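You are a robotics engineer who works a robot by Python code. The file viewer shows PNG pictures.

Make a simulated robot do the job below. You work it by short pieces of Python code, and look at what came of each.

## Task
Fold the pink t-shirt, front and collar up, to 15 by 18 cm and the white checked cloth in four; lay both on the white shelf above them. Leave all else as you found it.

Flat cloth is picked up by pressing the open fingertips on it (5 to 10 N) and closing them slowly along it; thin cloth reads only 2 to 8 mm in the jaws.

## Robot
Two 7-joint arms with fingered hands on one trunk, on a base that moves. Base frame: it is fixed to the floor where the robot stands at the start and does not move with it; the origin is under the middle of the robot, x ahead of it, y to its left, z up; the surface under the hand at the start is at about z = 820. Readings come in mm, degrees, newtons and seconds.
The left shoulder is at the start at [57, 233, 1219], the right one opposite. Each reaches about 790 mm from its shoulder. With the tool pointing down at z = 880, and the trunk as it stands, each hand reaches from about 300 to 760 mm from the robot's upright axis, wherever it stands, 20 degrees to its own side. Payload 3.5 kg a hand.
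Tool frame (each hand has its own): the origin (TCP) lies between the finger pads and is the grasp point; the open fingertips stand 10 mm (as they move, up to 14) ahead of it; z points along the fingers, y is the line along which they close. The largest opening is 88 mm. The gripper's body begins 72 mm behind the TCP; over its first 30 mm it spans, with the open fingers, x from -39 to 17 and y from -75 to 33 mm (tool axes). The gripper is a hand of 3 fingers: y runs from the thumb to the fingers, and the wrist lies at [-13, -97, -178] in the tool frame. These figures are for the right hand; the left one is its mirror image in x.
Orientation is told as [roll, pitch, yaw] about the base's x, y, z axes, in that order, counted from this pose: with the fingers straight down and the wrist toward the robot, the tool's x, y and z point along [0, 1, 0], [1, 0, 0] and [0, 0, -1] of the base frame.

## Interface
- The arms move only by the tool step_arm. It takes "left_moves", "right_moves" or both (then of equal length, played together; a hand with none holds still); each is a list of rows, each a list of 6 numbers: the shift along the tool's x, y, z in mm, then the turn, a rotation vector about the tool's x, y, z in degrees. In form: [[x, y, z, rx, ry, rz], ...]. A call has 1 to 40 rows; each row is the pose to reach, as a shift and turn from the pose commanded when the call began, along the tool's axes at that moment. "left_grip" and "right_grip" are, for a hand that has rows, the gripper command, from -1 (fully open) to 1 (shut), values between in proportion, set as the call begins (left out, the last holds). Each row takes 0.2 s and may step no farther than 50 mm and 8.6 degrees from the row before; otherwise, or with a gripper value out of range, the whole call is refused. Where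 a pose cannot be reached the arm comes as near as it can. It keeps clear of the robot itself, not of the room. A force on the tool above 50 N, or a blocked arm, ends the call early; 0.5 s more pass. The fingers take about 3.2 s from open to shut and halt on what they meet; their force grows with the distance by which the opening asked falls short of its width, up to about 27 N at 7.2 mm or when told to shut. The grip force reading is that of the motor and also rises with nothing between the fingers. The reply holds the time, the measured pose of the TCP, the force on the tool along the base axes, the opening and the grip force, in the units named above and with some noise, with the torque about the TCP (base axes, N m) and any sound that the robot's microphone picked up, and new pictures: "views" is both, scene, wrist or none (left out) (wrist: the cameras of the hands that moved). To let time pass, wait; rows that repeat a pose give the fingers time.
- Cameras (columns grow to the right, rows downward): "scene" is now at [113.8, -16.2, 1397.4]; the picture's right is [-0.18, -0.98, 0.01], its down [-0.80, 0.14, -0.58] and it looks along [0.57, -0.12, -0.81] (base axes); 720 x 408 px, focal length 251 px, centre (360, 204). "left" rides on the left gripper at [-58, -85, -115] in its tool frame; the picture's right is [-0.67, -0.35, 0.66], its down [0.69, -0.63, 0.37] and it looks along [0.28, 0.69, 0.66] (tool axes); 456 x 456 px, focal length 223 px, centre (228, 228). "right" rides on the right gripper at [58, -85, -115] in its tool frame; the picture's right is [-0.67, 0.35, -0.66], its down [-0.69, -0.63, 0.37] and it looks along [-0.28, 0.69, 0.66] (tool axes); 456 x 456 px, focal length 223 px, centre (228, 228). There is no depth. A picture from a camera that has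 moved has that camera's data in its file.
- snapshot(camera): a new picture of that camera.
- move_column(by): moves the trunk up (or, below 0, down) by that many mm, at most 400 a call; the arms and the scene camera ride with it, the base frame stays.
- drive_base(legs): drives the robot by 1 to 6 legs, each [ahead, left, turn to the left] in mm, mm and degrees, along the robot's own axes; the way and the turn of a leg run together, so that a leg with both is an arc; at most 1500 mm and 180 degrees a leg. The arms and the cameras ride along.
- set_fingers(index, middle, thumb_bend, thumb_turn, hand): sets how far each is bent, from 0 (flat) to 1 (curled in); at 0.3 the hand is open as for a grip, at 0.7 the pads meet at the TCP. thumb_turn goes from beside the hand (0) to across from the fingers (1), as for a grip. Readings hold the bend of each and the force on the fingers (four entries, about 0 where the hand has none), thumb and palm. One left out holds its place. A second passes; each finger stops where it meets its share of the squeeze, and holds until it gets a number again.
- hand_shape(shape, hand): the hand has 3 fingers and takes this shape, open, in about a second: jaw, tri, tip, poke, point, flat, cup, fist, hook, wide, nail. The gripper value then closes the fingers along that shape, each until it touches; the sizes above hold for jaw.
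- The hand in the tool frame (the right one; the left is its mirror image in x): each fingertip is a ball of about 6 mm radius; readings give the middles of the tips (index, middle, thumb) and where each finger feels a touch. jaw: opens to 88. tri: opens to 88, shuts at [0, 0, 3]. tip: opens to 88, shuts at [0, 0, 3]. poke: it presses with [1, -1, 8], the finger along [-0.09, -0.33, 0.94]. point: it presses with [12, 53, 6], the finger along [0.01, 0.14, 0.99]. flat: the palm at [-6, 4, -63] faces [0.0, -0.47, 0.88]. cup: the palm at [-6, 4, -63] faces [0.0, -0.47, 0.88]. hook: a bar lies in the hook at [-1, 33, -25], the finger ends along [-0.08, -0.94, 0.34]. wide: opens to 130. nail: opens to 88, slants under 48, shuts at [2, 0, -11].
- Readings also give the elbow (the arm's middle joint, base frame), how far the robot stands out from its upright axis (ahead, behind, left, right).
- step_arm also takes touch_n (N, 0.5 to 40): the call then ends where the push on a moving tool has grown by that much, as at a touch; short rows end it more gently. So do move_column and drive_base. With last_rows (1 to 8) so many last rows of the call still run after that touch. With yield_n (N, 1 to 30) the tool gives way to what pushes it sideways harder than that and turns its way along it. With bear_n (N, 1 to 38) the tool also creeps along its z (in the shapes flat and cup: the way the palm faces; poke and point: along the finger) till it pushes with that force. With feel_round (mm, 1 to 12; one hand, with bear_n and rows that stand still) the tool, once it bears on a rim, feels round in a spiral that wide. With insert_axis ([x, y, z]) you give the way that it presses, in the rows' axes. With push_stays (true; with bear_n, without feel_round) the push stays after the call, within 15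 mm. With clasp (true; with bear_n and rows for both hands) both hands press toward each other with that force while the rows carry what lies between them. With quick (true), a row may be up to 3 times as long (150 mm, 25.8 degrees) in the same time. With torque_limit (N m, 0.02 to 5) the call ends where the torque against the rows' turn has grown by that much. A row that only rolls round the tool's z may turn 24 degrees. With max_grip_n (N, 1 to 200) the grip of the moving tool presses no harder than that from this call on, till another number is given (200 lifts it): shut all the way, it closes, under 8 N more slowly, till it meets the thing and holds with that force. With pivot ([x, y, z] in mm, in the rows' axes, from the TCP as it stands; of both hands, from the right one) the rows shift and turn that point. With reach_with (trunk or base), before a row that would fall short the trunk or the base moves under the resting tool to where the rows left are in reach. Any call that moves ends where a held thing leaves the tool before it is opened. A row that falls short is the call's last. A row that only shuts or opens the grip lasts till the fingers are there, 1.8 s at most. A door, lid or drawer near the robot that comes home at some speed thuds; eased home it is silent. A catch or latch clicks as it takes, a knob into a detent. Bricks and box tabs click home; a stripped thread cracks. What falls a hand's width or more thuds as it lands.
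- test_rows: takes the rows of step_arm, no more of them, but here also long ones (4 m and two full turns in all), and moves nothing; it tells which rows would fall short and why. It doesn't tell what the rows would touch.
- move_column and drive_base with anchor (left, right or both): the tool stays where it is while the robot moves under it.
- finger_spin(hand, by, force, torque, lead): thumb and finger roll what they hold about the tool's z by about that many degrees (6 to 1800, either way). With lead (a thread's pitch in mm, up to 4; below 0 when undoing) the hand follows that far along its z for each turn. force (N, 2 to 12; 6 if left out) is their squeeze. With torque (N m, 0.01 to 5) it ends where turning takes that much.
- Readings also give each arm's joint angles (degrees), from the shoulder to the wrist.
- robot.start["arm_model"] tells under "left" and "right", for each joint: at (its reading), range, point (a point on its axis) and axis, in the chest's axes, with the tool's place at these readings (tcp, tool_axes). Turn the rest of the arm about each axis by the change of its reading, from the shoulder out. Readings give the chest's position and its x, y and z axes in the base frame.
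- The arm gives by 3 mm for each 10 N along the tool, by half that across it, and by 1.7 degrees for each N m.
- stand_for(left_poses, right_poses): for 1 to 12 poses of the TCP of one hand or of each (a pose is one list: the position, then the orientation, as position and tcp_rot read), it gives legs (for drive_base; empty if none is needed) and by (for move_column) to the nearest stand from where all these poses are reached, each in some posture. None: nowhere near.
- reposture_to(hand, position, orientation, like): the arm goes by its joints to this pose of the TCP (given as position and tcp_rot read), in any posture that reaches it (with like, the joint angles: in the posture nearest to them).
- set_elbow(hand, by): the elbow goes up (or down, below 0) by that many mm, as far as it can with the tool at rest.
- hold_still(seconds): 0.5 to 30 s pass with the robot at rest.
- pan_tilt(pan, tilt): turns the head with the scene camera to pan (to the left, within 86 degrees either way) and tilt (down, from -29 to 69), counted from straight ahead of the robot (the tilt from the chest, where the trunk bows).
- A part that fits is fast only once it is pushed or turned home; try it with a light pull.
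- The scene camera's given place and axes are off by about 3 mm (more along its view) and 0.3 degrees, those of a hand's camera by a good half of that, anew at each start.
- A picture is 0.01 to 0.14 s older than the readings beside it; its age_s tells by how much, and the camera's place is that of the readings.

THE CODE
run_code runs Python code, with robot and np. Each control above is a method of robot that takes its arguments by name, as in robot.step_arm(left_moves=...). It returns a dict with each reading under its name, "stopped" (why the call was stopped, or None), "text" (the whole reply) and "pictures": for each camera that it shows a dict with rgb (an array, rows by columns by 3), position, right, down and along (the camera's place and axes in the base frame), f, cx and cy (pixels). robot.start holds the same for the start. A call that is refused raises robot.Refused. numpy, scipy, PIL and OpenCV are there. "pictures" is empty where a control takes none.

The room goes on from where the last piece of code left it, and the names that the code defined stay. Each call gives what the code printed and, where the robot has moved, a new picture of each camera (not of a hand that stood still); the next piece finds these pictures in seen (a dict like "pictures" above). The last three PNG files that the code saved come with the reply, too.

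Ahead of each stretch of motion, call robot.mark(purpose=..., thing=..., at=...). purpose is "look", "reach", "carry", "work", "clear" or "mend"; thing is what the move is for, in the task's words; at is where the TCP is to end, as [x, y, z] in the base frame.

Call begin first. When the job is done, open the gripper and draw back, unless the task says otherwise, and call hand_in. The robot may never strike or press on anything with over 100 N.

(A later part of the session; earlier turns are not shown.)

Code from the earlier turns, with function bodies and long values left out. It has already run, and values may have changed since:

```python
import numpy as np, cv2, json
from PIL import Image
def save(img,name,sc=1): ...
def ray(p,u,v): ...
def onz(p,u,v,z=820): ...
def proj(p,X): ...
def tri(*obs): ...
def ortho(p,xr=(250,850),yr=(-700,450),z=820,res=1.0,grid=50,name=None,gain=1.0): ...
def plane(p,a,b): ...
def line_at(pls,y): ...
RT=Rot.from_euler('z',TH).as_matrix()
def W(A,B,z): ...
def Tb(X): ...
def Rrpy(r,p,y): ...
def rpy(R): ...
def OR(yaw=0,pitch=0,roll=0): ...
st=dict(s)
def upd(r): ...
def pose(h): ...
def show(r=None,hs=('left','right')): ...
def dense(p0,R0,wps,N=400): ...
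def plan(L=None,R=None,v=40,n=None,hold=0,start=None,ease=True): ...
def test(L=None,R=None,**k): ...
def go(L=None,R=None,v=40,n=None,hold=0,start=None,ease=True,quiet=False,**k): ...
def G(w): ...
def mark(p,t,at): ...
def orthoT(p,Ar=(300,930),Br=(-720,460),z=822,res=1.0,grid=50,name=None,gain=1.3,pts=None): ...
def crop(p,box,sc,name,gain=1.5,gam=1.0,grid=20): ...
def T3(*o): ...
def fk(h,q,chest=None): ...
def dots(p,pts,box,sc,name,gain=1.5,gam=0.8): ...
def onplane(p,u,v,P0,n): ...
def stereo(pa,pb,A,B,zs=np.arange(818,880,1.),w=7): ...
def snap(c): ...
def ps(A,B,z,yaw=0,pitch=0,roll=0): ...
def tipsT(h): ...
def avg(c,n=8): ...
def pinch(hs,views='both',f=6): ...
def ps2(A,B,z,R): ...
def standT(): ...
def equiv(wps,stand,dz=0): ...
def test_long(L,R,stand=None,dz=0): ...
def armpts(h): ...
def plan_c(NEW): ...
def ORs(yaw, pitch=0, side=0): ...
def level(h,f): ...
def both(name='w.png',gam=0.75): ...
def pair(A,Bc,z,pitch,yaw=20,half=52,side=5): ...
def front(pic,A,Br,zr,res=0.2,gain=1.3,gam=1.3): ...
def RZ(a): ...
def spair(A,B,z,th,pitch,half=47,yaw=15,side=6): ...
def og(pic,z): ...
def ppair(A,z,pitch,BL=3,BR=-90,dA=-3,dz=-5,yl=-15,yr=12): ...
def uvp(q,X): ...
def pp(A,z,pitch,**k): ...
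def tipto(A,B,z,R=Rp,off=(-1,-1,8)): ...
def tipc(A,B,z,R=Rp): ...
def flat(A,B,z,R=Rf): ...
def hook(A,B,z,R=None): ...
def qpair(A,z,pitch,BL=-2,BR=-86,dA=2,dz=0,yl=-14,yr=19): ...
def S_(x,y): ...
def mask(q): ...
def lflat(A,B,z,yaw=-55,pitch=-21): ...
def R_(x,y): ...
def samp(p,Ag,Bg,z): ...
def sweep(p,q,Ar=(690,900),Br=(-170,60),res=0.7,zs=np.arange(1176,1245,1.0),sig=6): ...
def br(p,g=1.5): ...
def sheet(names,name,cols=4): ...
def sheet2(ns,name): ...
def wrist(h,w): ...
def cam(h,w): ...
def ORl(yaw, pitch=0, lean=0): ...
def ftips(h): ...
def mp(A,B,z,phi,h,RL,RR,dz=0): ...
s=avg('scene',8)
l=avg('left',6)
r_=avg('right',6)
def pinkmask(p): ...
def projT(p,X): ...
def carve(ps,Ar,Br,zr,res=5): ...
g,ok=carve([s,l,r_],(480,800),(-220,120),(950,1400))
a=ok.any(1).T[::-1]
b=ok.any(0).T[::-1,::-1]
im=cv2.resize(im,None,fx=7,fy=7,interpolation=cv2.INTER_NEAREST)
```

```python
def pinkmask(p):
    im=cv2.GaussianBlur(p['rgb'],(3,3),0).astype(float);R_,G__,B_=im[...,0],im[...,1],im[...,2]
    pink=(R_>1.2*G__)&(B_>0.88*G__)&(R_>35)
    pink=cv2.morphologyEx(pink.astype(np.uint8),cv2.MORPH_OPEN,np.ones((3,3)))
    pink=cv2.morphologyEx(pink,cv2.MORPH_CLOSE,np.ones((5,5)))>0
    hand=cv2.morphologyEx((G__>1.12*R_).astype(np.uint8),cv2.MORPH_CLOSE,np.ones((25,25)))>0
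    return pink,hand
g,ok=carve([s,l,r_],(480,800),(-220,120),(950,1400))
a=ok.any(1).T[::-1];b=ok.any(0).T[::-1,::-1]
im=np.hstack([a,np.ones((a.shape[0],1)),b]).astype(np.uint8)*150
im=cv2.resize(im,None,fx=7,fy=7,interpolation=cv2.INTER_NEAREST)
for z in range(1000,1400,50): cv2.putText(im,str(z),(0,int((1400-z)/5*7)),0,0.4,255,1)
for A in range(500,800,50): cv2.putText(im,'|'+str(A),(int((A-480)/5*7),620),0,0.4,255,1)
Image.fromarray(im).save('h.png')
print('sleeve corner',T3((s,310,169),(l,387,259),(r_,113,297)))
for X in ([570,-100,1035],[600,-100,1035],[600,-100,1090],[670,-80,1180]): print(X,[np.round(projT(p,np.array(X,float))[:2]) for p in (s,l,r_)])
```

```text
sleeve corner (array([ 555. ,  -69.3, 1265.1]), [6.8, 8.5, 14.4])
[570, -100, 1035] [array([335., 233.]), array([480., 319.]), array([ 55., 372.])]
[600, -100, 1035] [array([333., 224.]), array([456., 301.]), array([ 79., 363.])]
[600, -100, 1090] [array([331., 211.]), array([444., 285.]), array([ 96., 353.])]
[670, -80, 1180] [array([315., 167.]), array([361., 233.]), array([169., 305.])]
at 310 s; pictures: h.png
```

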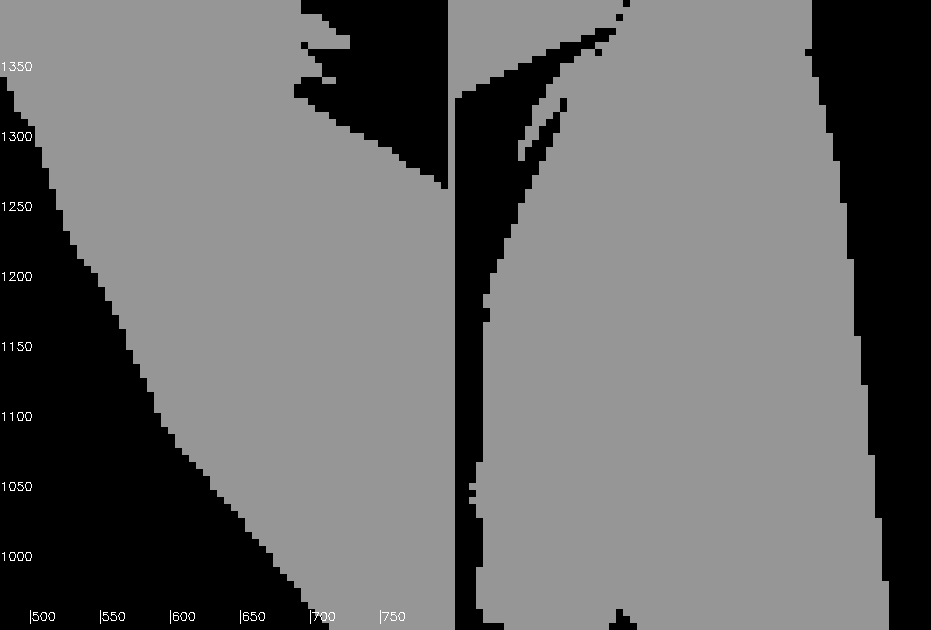

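```python
w=[mp(510,-50,1345,90,58,ORl(-6,-10,0),ORl(42,-10,0)),mp(475,-55,1300,90,58,ORl(-8,-4,0),ORl(42,-4,0))]
r=test([x[0] for x in w],[x[1] for x in w],v=22)
if 'every row' in r['text']:
    mark('mend','pink t-shirt',W(475,-55,1180))
    r=go([x[0] for x in w],[x[1] for x in w],v=22,views='none')
    for h in('left','right'): print(h,st[h+'_fingertips'])
    s=avg('scene',6);l,r_=both()
    Image.fromarray(front(s,480,(-220,130),(880,1380),0.5,1.4,0.9)).save('f.png')
```

```text
every row is in reach
left fingertips at the last pose, as now bent (base frame): [[477.0, -60.0, 1297.0], [475.0, -44.0, 1296.0], [467.0, -52.0, 1296.0]]
right fingertips at the last pose, as now bent (base frame): [[455.0, -165.0, 1298.0], [478.0, -165.0, 1298.0], [465.0, -170.0, 1300.0]]
t 312.2 stopped: None
left T [ 476.6    2.5 1300. ] rpy [-0.2 -4.1 -7.7] F [0.2, -0.8, 0.6] w 0.0 gf 26.5 ff [0.0, 0.1, 0.0, 0.1, 0.0, 0.1] elb [ 445.8  306.3 1447. ] q [  89.   52.  -59.  140.  112. -127.  143.]
right T [ 476.  -112.6 1299.8] rpy [ 0.  -3.9 41.8] F [-0.5, -0.1, -1.7] w 0.0 gf 26.9 ff [0.0, 0.0, 0.0, 0.0, 0.0, 0.0] elb [ 373.1 -475.3 1420. ] q [ 81.  56. -55. 133.  98. -85.  76.]
left [[-5.2, 6.1, 3.4], [9.1, 0.4, 4.2], [-1.6, -6.0, 3.2]]
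right [[3.8, -3.7, 0.7], [-9.6, 16.4, 3.2], [-5.4, 1.6, -0.3]]
at 312 s; pictures: scene, right, left, w.png, f.png
```

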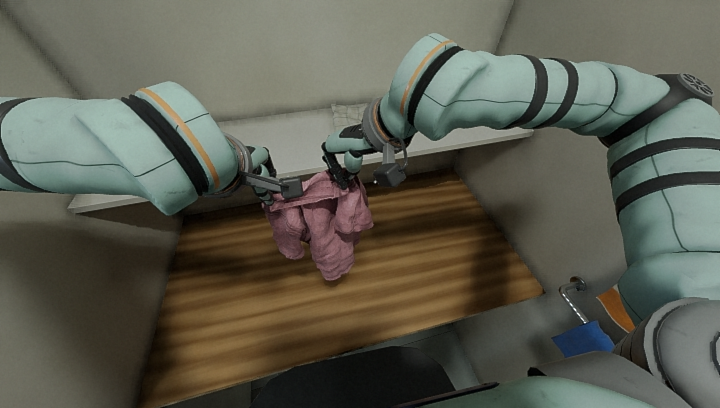

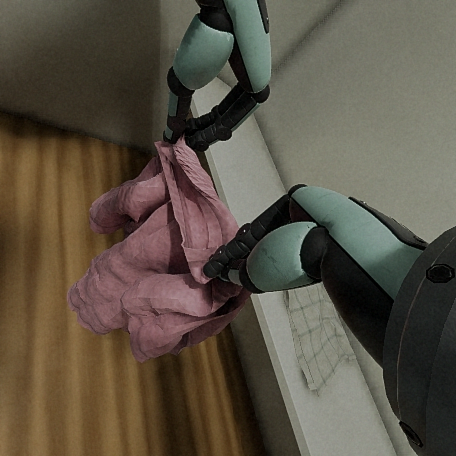

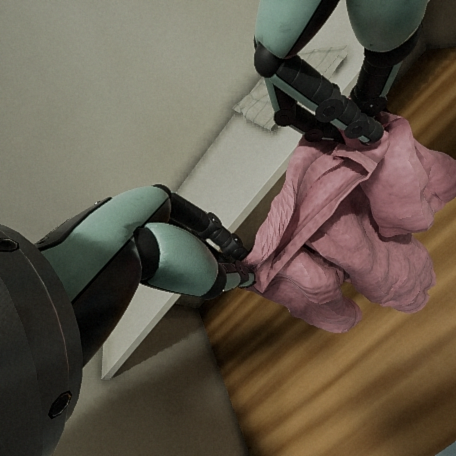

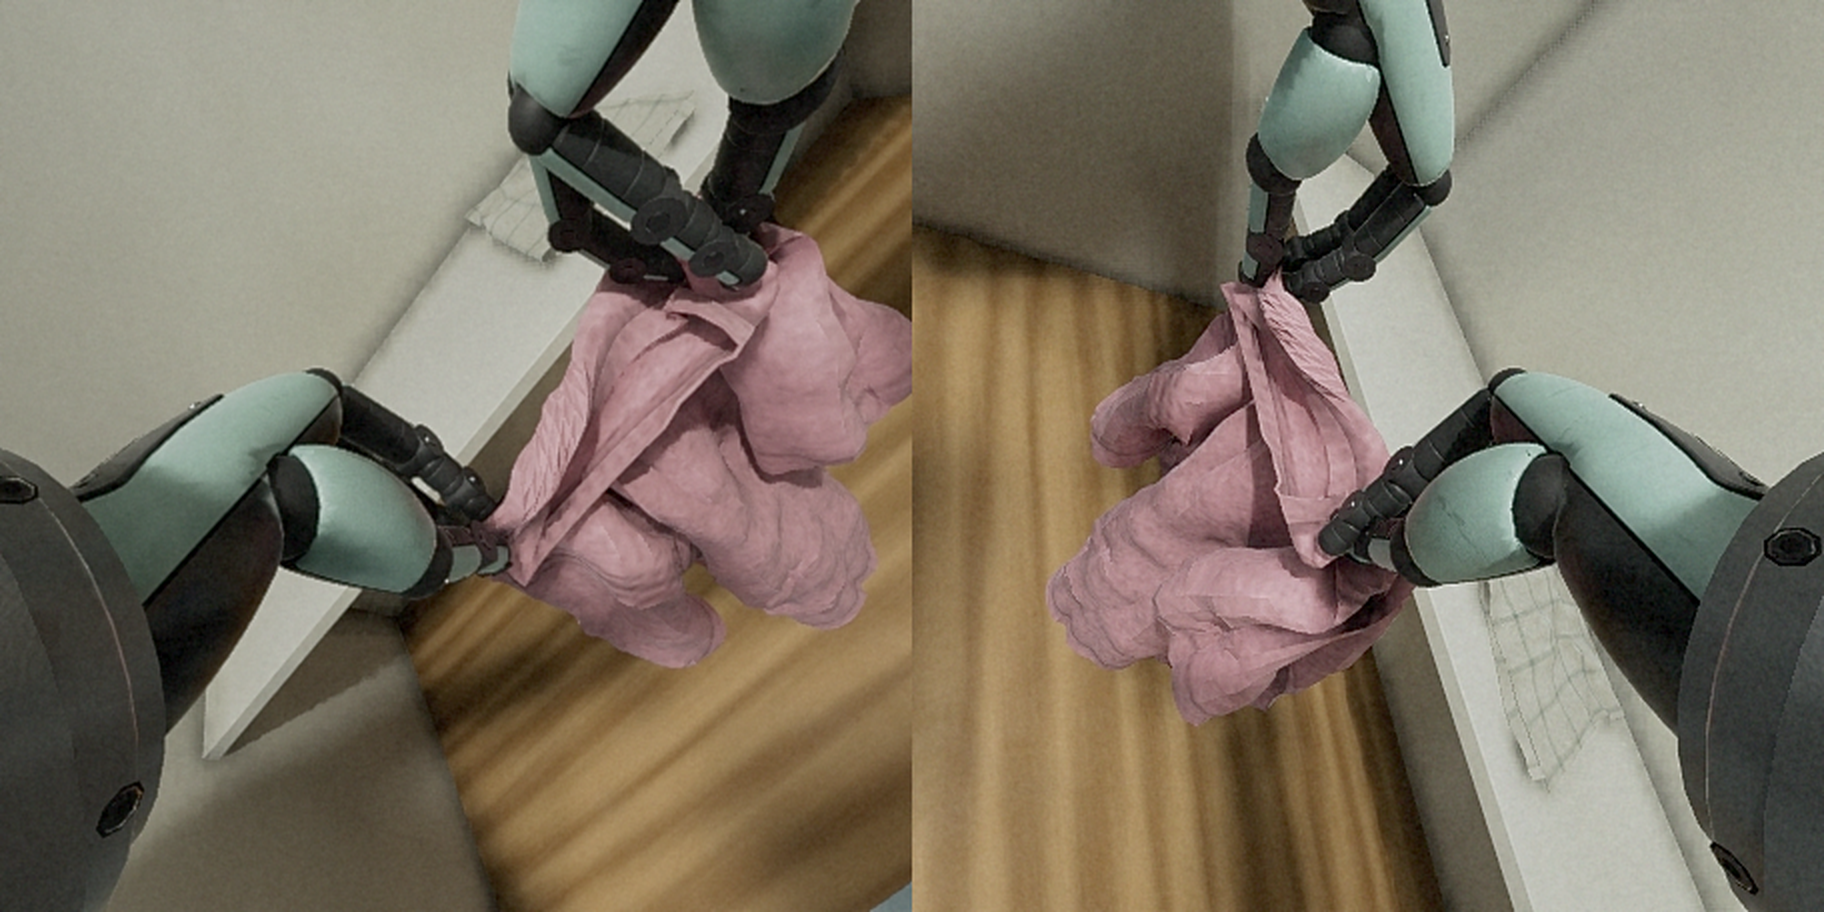

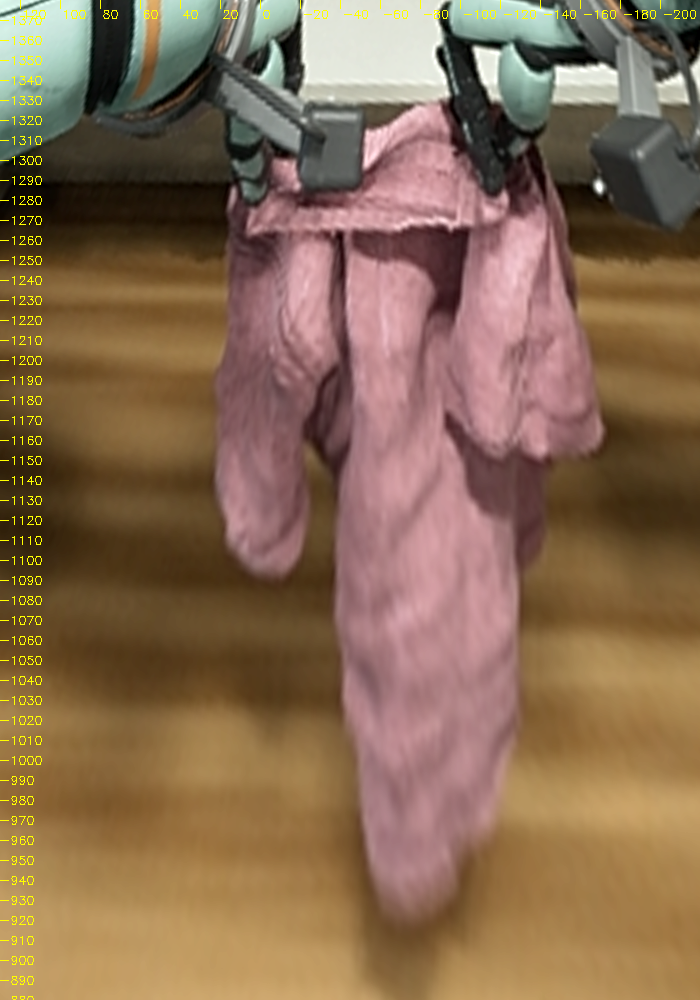

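```python
mark('mend','pink t-shirt',W(780,-55,838))
r=upd(robot.move_column(by=-110));show(r)
def lp(A,z,pit=-3,yl=-10,yr=38): return mp(A,-55,z,90,58,ORl(yl,pit,0),ORl(yr,pit,0))
w=[lp(484,1140,-2,-9,42),lp(555,1050,-3),lp(645,950,-5,-12,34),lp(725,878,-8,-12,32),lp(778,840,-10,-12,30)]
r=test([x[0] for x in w],[x[1] for x in w],v=26)
if 'every row' in r['text']:
    r=go([x[0] for x in w],[x[1] for x in w],v=26,views='none')
    for h in('left','right'): print(h,st[h+'_fingertips'])
    s=avg('scene',6);l,r_=both()
    orthoT(s,(330,900),(-330,220),z=830,res=0.6,gain=1.5,grid=50,name='o.png');
```

```text
t 314.2 stopped: None
left T [ 475.3    2.8 1191. ] rpy [-0.2 -4.2 -7.7] F [-0.4, -1.0, 0.0] w 0.0 gf 27.3 ff [0.1, 0.1, 0.0, 0.0, 0.0, 0.0] elb [ 413.9  303.6 1441. ] q [118.  60. -85. 142. 104. -97. 138.]
right T [ 475.7 -112.3 1190.9] rpy [ 0.  -4.  41.9] F [0.1, 0.7, -0.6] w 0.0 gf 27.1 ff [0.1, 0.1, 0.0, 0.1, 0.1, 0.0] elb [ 371.6 -479.5 1355. ] q [ 94.  62. -65. 135.  97. -75.  77.]
right hand would fall short: row 19, 20 (row 19: the arm is stretched; short by 4.0 mm and 0.0 degrees; the last pose is in reach with the trunk moved by -100.0 mm; with reach_with the robot looks for a place from which the rows are in reach)
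left fingertips at the last pose, as now bent (base frame): [[777.0, -95.0, 836.0], [776.0, -79.0, 834.0], [767.0, -86.0, 834.0]]
right fingertips at the last pose, as now bent (base frame): [[755.0, -201.0, 837.0], [779.0, -205.0, 839.0], [765.0, -208.0, 839.0]]
at 314 s; pictures: scene, right, left
```

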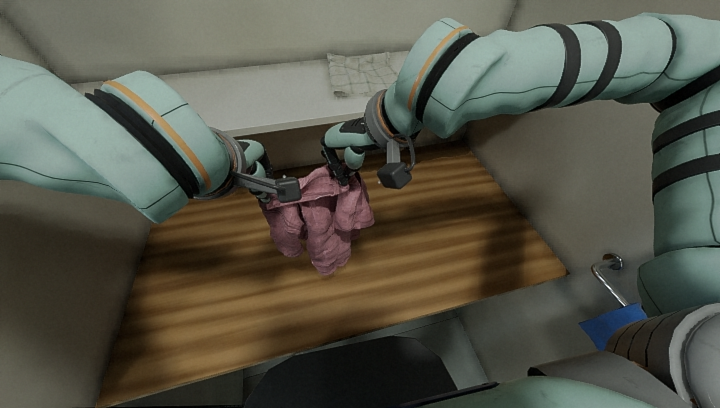

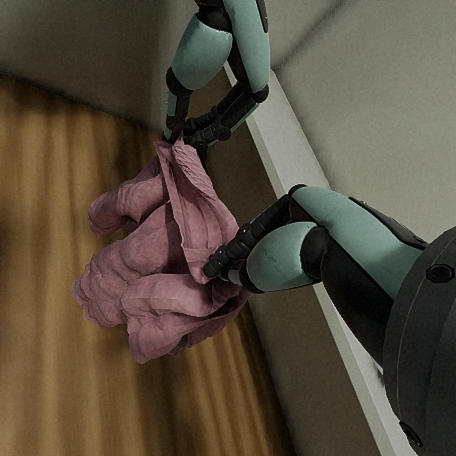

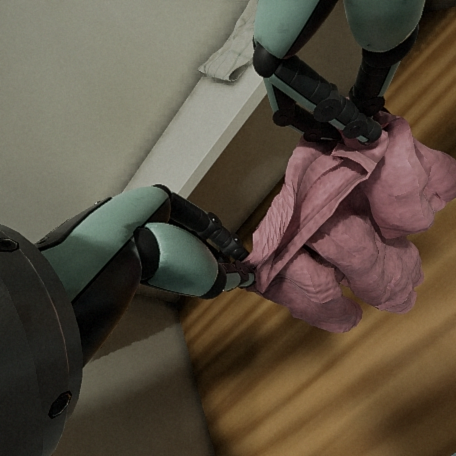

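```python
w=[lp(480,1140,-2,-9,42),lp(545,1050,-3),lp(630,950,-5,-12,34),lp(708,878,-8,-12,30),lp(756,842,-10,-12,28)]
r=test([x[0] for x in w],[x[1] for x in w],v=26)
if 'every row' in r['text']:
    mark('mend','pink t-shirt',W(756,-55,842))
    r=go([x[0] for x in w],[x[1] for x in w],v=26,views='none')
    for h in('left','right'): print(h,st[h+'_fingertips'])
    s=avg('scene',6);l,r_=both()
    orthoT(s,(330,900),(-330,220),z=830,res=0.6,gain=1.5,grid=50,name='o.png');
```

```text
every row is in reach
left fingertips at the last pose, as now bent (base frame): [[755.0, -92.0, 838.0], [754.0, -76.0, 836.0], [745.0, -84.0, 836.0]]
right fingertips at the last pose, as now bent (base frame): [[734.0, -199.0, 839.0], [757.0, -203.0, 841.0], [743.0, -206.0, 841.0]]
t 320.2 stopped: None
left T [755.7   2.2 840.6] rpy [ -0.1  -9.6 -12.1] F [-0.9, -2.7, 1.1] w 0.0 gf 27.1 ff [0.0, 0.0, 0.0, 0.0, 0.0, 0.1] elb [ 467.8  211.2 1165. ] q [ 70.  26. -99.  58.  37. -37.  98.]
right T [ 758.5 -114.1  840.2] rpy [-0.2 -9.7 28.1] F [-1.3, 1.6, -0.6] w 0.0 gf 26.8 ff [0.1, 0.0, 0.0, 0.0, 0.1, 0.0] elb [ 418.3 -291.9 1133. ] q [ 66.  12. -81.  34.  76. -20.  16.]
left [[-5.2, 6.1, 3.4], [9.2, -0.7, 3.0], [-1.6, -6.0, 3.2]]
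right [[3.9, -8.8, -2.1], [-8.8, 17.4, 4.0], [-3.8, 4.9, -0.9]]
at 320 s; pictures: scene, right, left, w.png, o.png
```

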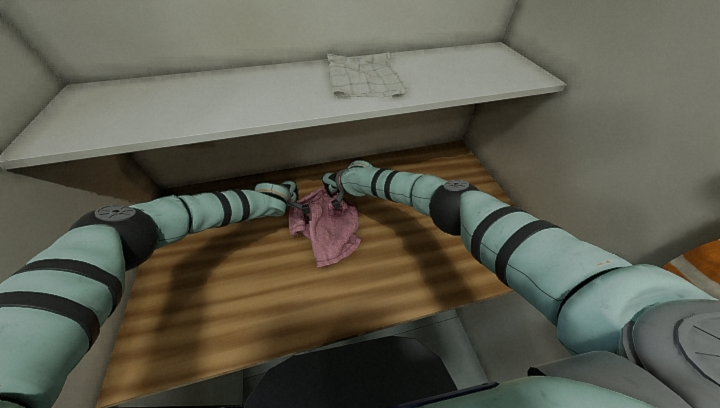

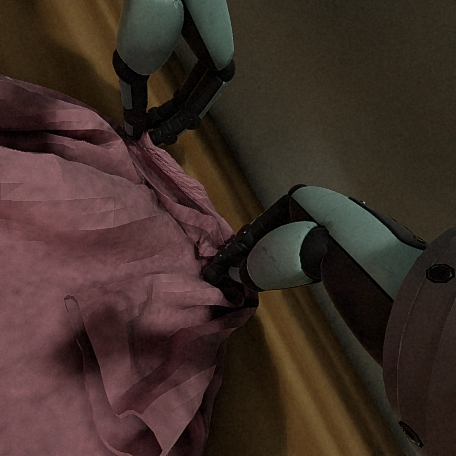

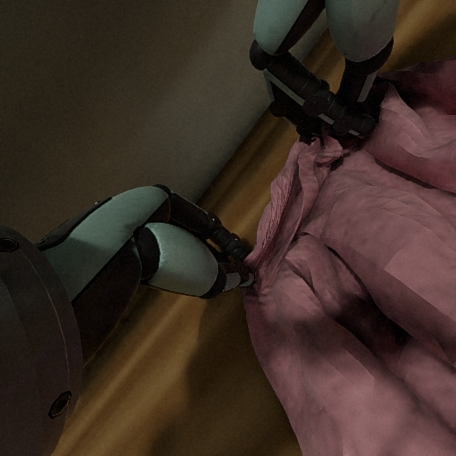

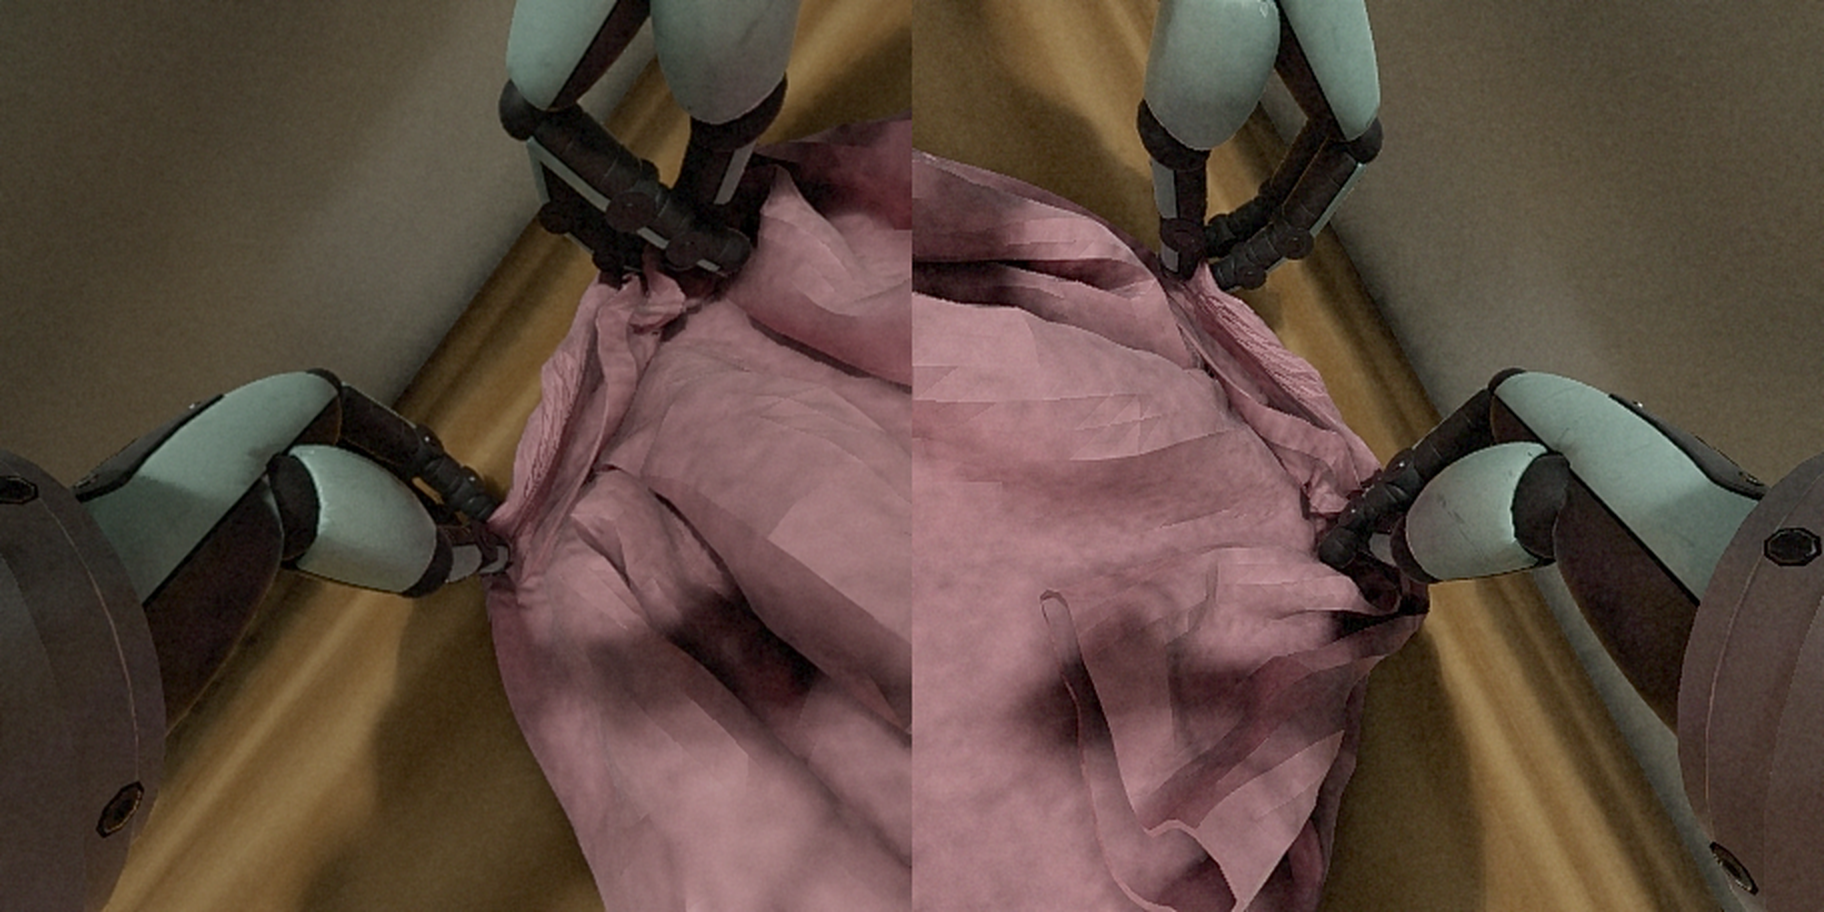

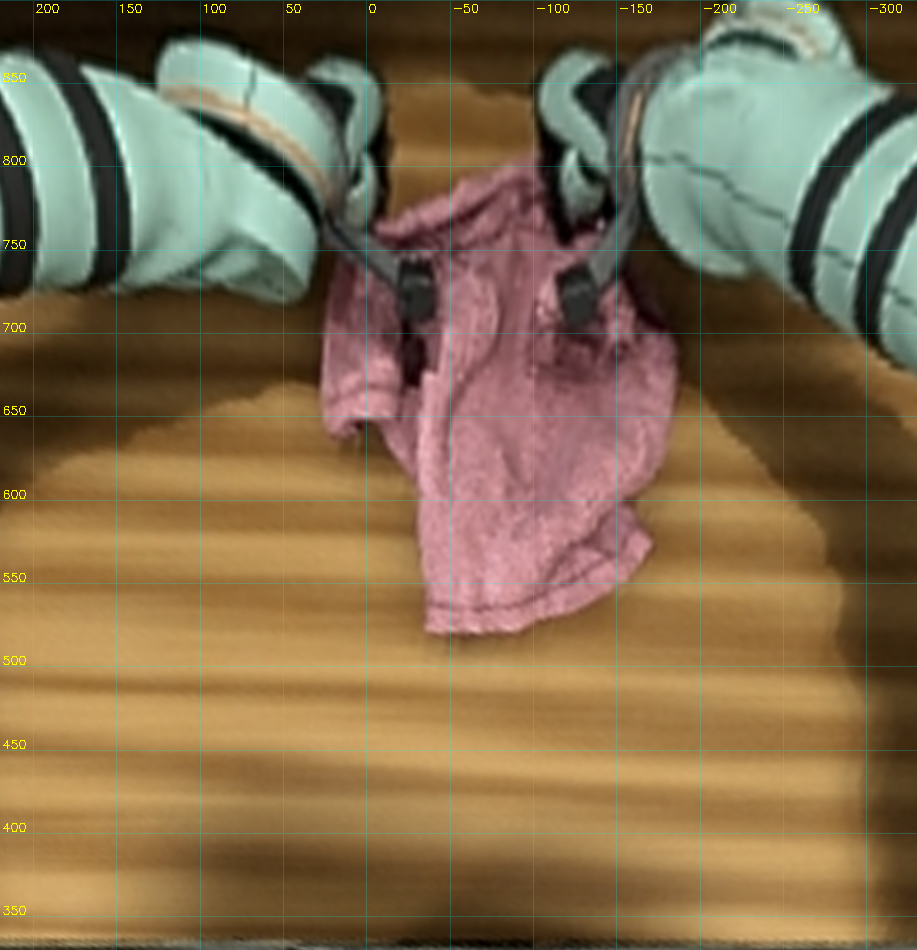

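```python
mark('clear','pink t-shirt',W(700,-55,935))
w=[lp(757,837,-10,-12,28)]
r=go([x[0] for x in w],[x[1] for x in w],n=3,hold=2,left_grip=G(30),right_grip=G(30),views='none')
Lw=[(W(760,8,865),ORl(-14,-9,0)),(W(735,45,915),ORl(-22,-6,0)),(W(690,85,945),ORl(-30,-3,0))]
Rw=[(W(758,-118,865),ORl(28,-9,0)),(W(735,-165,915),ORl(28,-6,0)),(W(690,-225,945),ORl(30,-3,0))]
r=go(Lw,Rw,v=24,views='none')
s=avg('scene',8);l=avg('left',5);r_=avg('right',5);SH31=(l,r_,s)
both()
Image.fromarray(np.hstack([orthoT(p,(470,830),(-230,90),z=830,res=0.52,gain=1.7,grid=50) for p in (l,s,r_)])).save('o.png')
```

```text
t 321.7 stopped: None
left T [757.1   2.8 836.3] rpy [  0.3 -10.  -12.2] F [0.8, 1.3, 2.5] w 26.2 gf 0.1 ff [0.0, 0.0, 0.0, 0.1, 0.0, 0.0] elb [ 466.1  209.  1161. ] q [ 70.  25. -98.  57.  35. -37.  98.]
right T [ 757.2 -113.5  836.4] rpy [  0.1 -10.   28.1] F [-0.4, -0.3, -0.9] w 28.3 gf 11.1 ff [0.0, 0.0, 0.1, 0.1, 0.0, 0.0] elb [ 417.3 -292.  1130. ] q [ 66.  12. -81.  34.  77. -19.  15.]
t 324.1 stopped: stopped in row 9 (right hand): the held thing left the tool; the commanded pose is now the measured one
left T [689.7  85.8 944.9] rpy [ -0.2  -3.3 -29.8] F [1.3, -0.2, 1.5] w 30.6 gf 0.0 ff [0.0, 0.0, 0.0, 0.0, 0.0, 0.0] elb [ 452.5  326.2 1293. ] q [  87.   55. -111.   94.   51.  -26.   76.]
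right T [ 687.9 -224.7  945.6] rpy [-0.2 -3.4 29.8] F [-0.2, 0.0, -0.7] w 26.0 gf 0.1 ff [0.0, 0.0, 0.0, 0.0, 0.0, 0.1] elb [ 391.8 -463.  1219. ] q [ 70.  49. -83.  85.  72. -38.  40.]
at 324 s; pictures: scene, right, left, w.png, o.png
```

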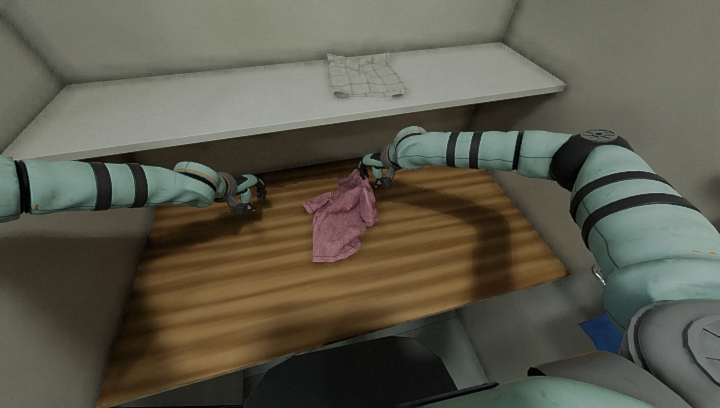

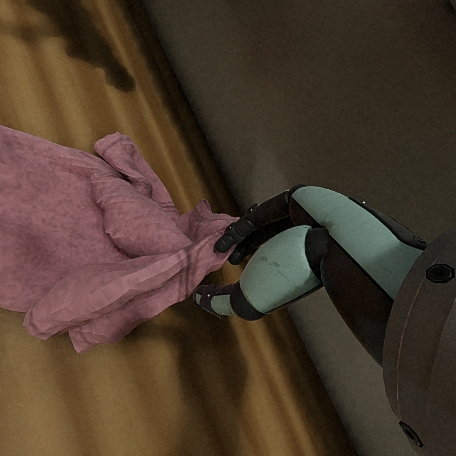

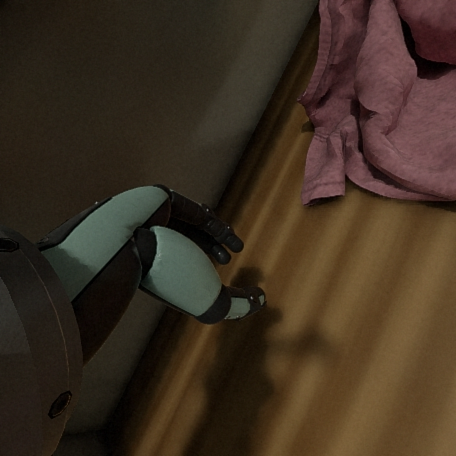

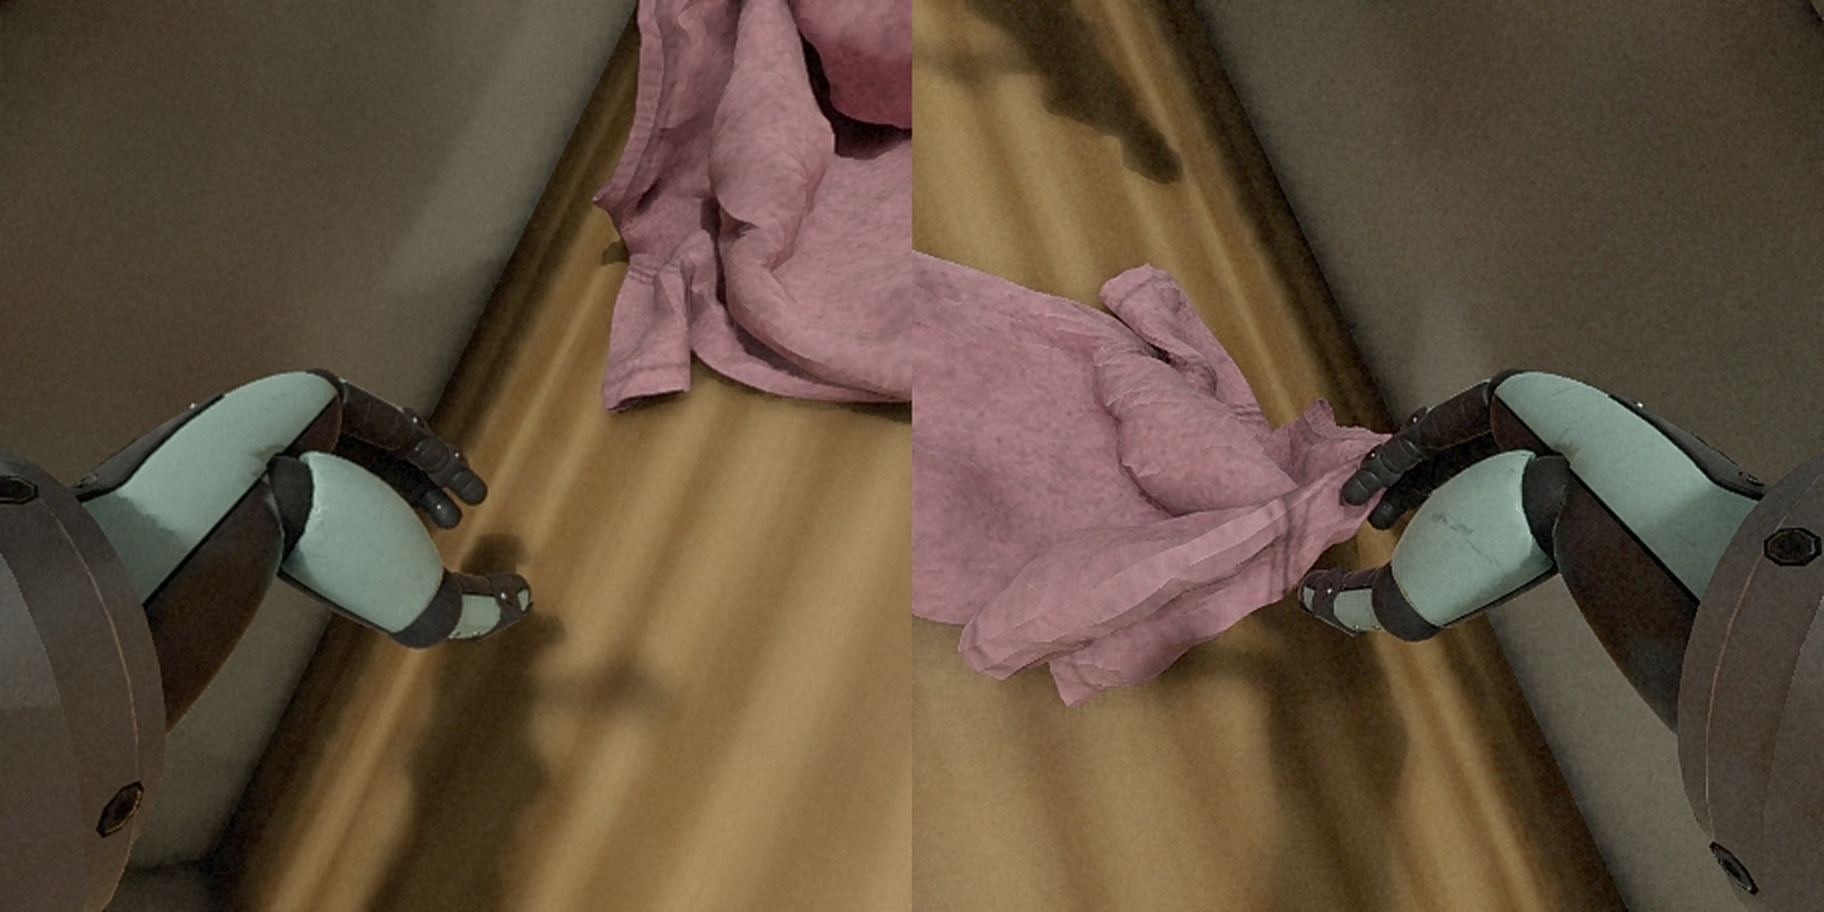

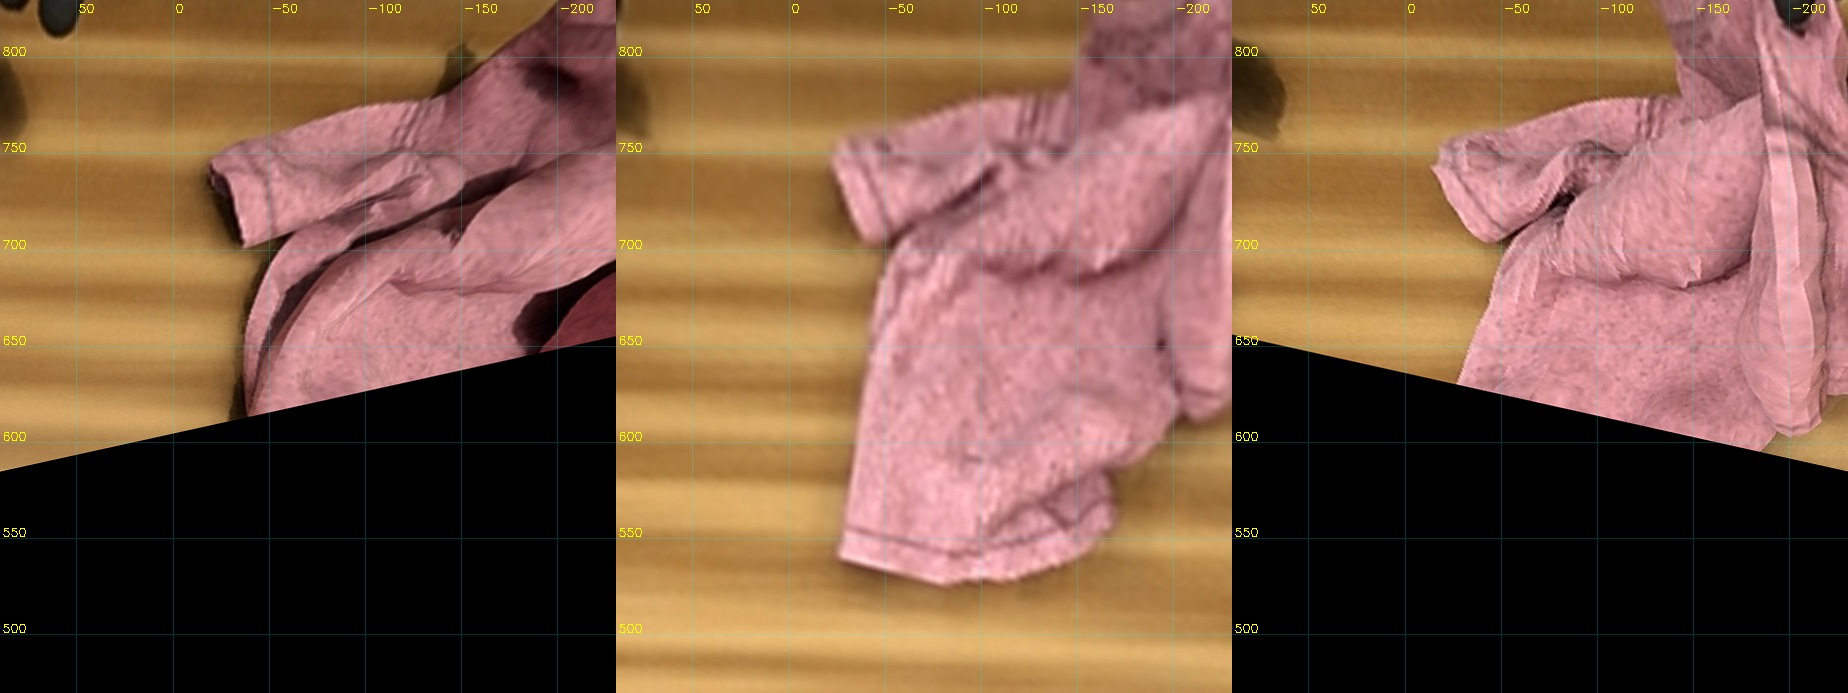

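```python
s=avg('scene',8);r_=avg('right',6)
a=crop(s,(290,130,420,270),6,None,gain=1.7,gam=0.9)
b=crop(r_,(120,150,330,360),4,None,gain=2.0,gam=0.8)
Image.fromarray(np.hstack([a,b])).save('c.png')
print(st['right_fingertips'],ftips('right'),[ (k,st[k]) for k in st if k.startswith('right') and ('touch' in k or 'bend' in k)])
print([k for k in st if k.startswith('right')])
```

```text
[[5.0, 20.3, 3.0], [-9.4, 20.1, 3.3], [0.0, -19.8, 3.4]] [[703.1, -210.2, 943.8], [710.1, -222.8, 943.5], [670.9, -234.5, 941.0]] [('right_bend', [0.58, 0.57, 0.6, 1.0]), ('right_touch', [None, None, [2.3, -20.5, 10.3]])]
['right_position', 'right_tcp_rot', 'right_contact_force', 'right_wrist_torque', 'right_width', 'right_grasp_force', 'right_shape', 'right_bend', 'right_finger forces', 'right_fingertips', 'right_joint angles', 'right_elbow', "right joints allow a turn about the tool's z of", 'right_mean force', 'right_touch']
at 326 s; pictures: c.png
```

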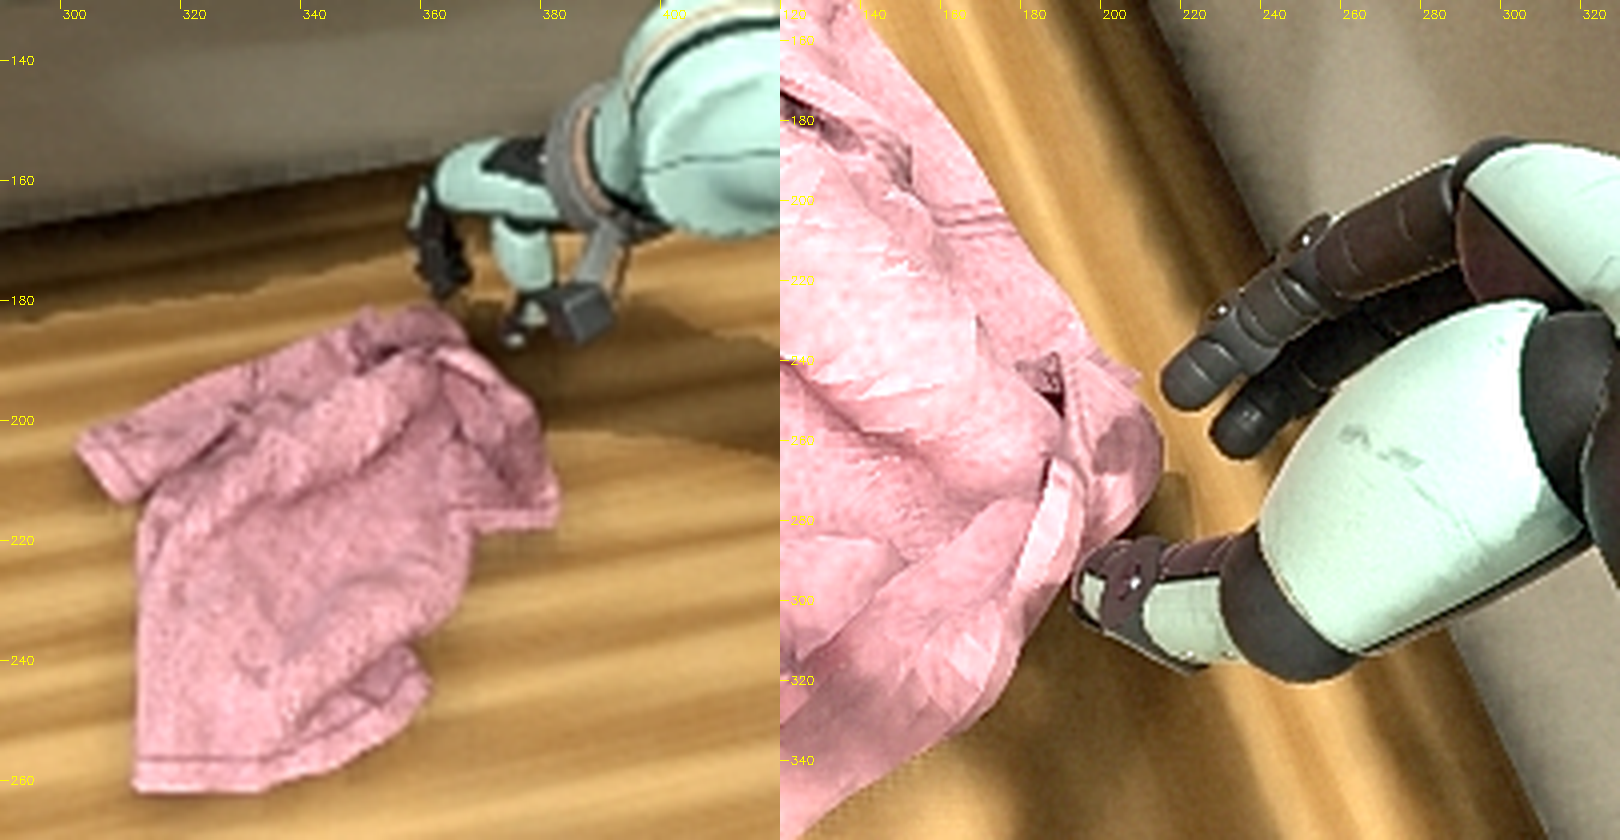

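```python
s=avg('scene',10);l=avg('left',6);r_=avg('right',6);SH32=(l,r_,s)
Image.fromarray(np.hstack([orthoT(p,(490,850),(-290,30),z=830,res=0.52,gain=1.7,grid=50) for p in (l,s,r_)])).save('o.png')
both();
```

```text
at 326 s; pictures: o.png, w.png
```

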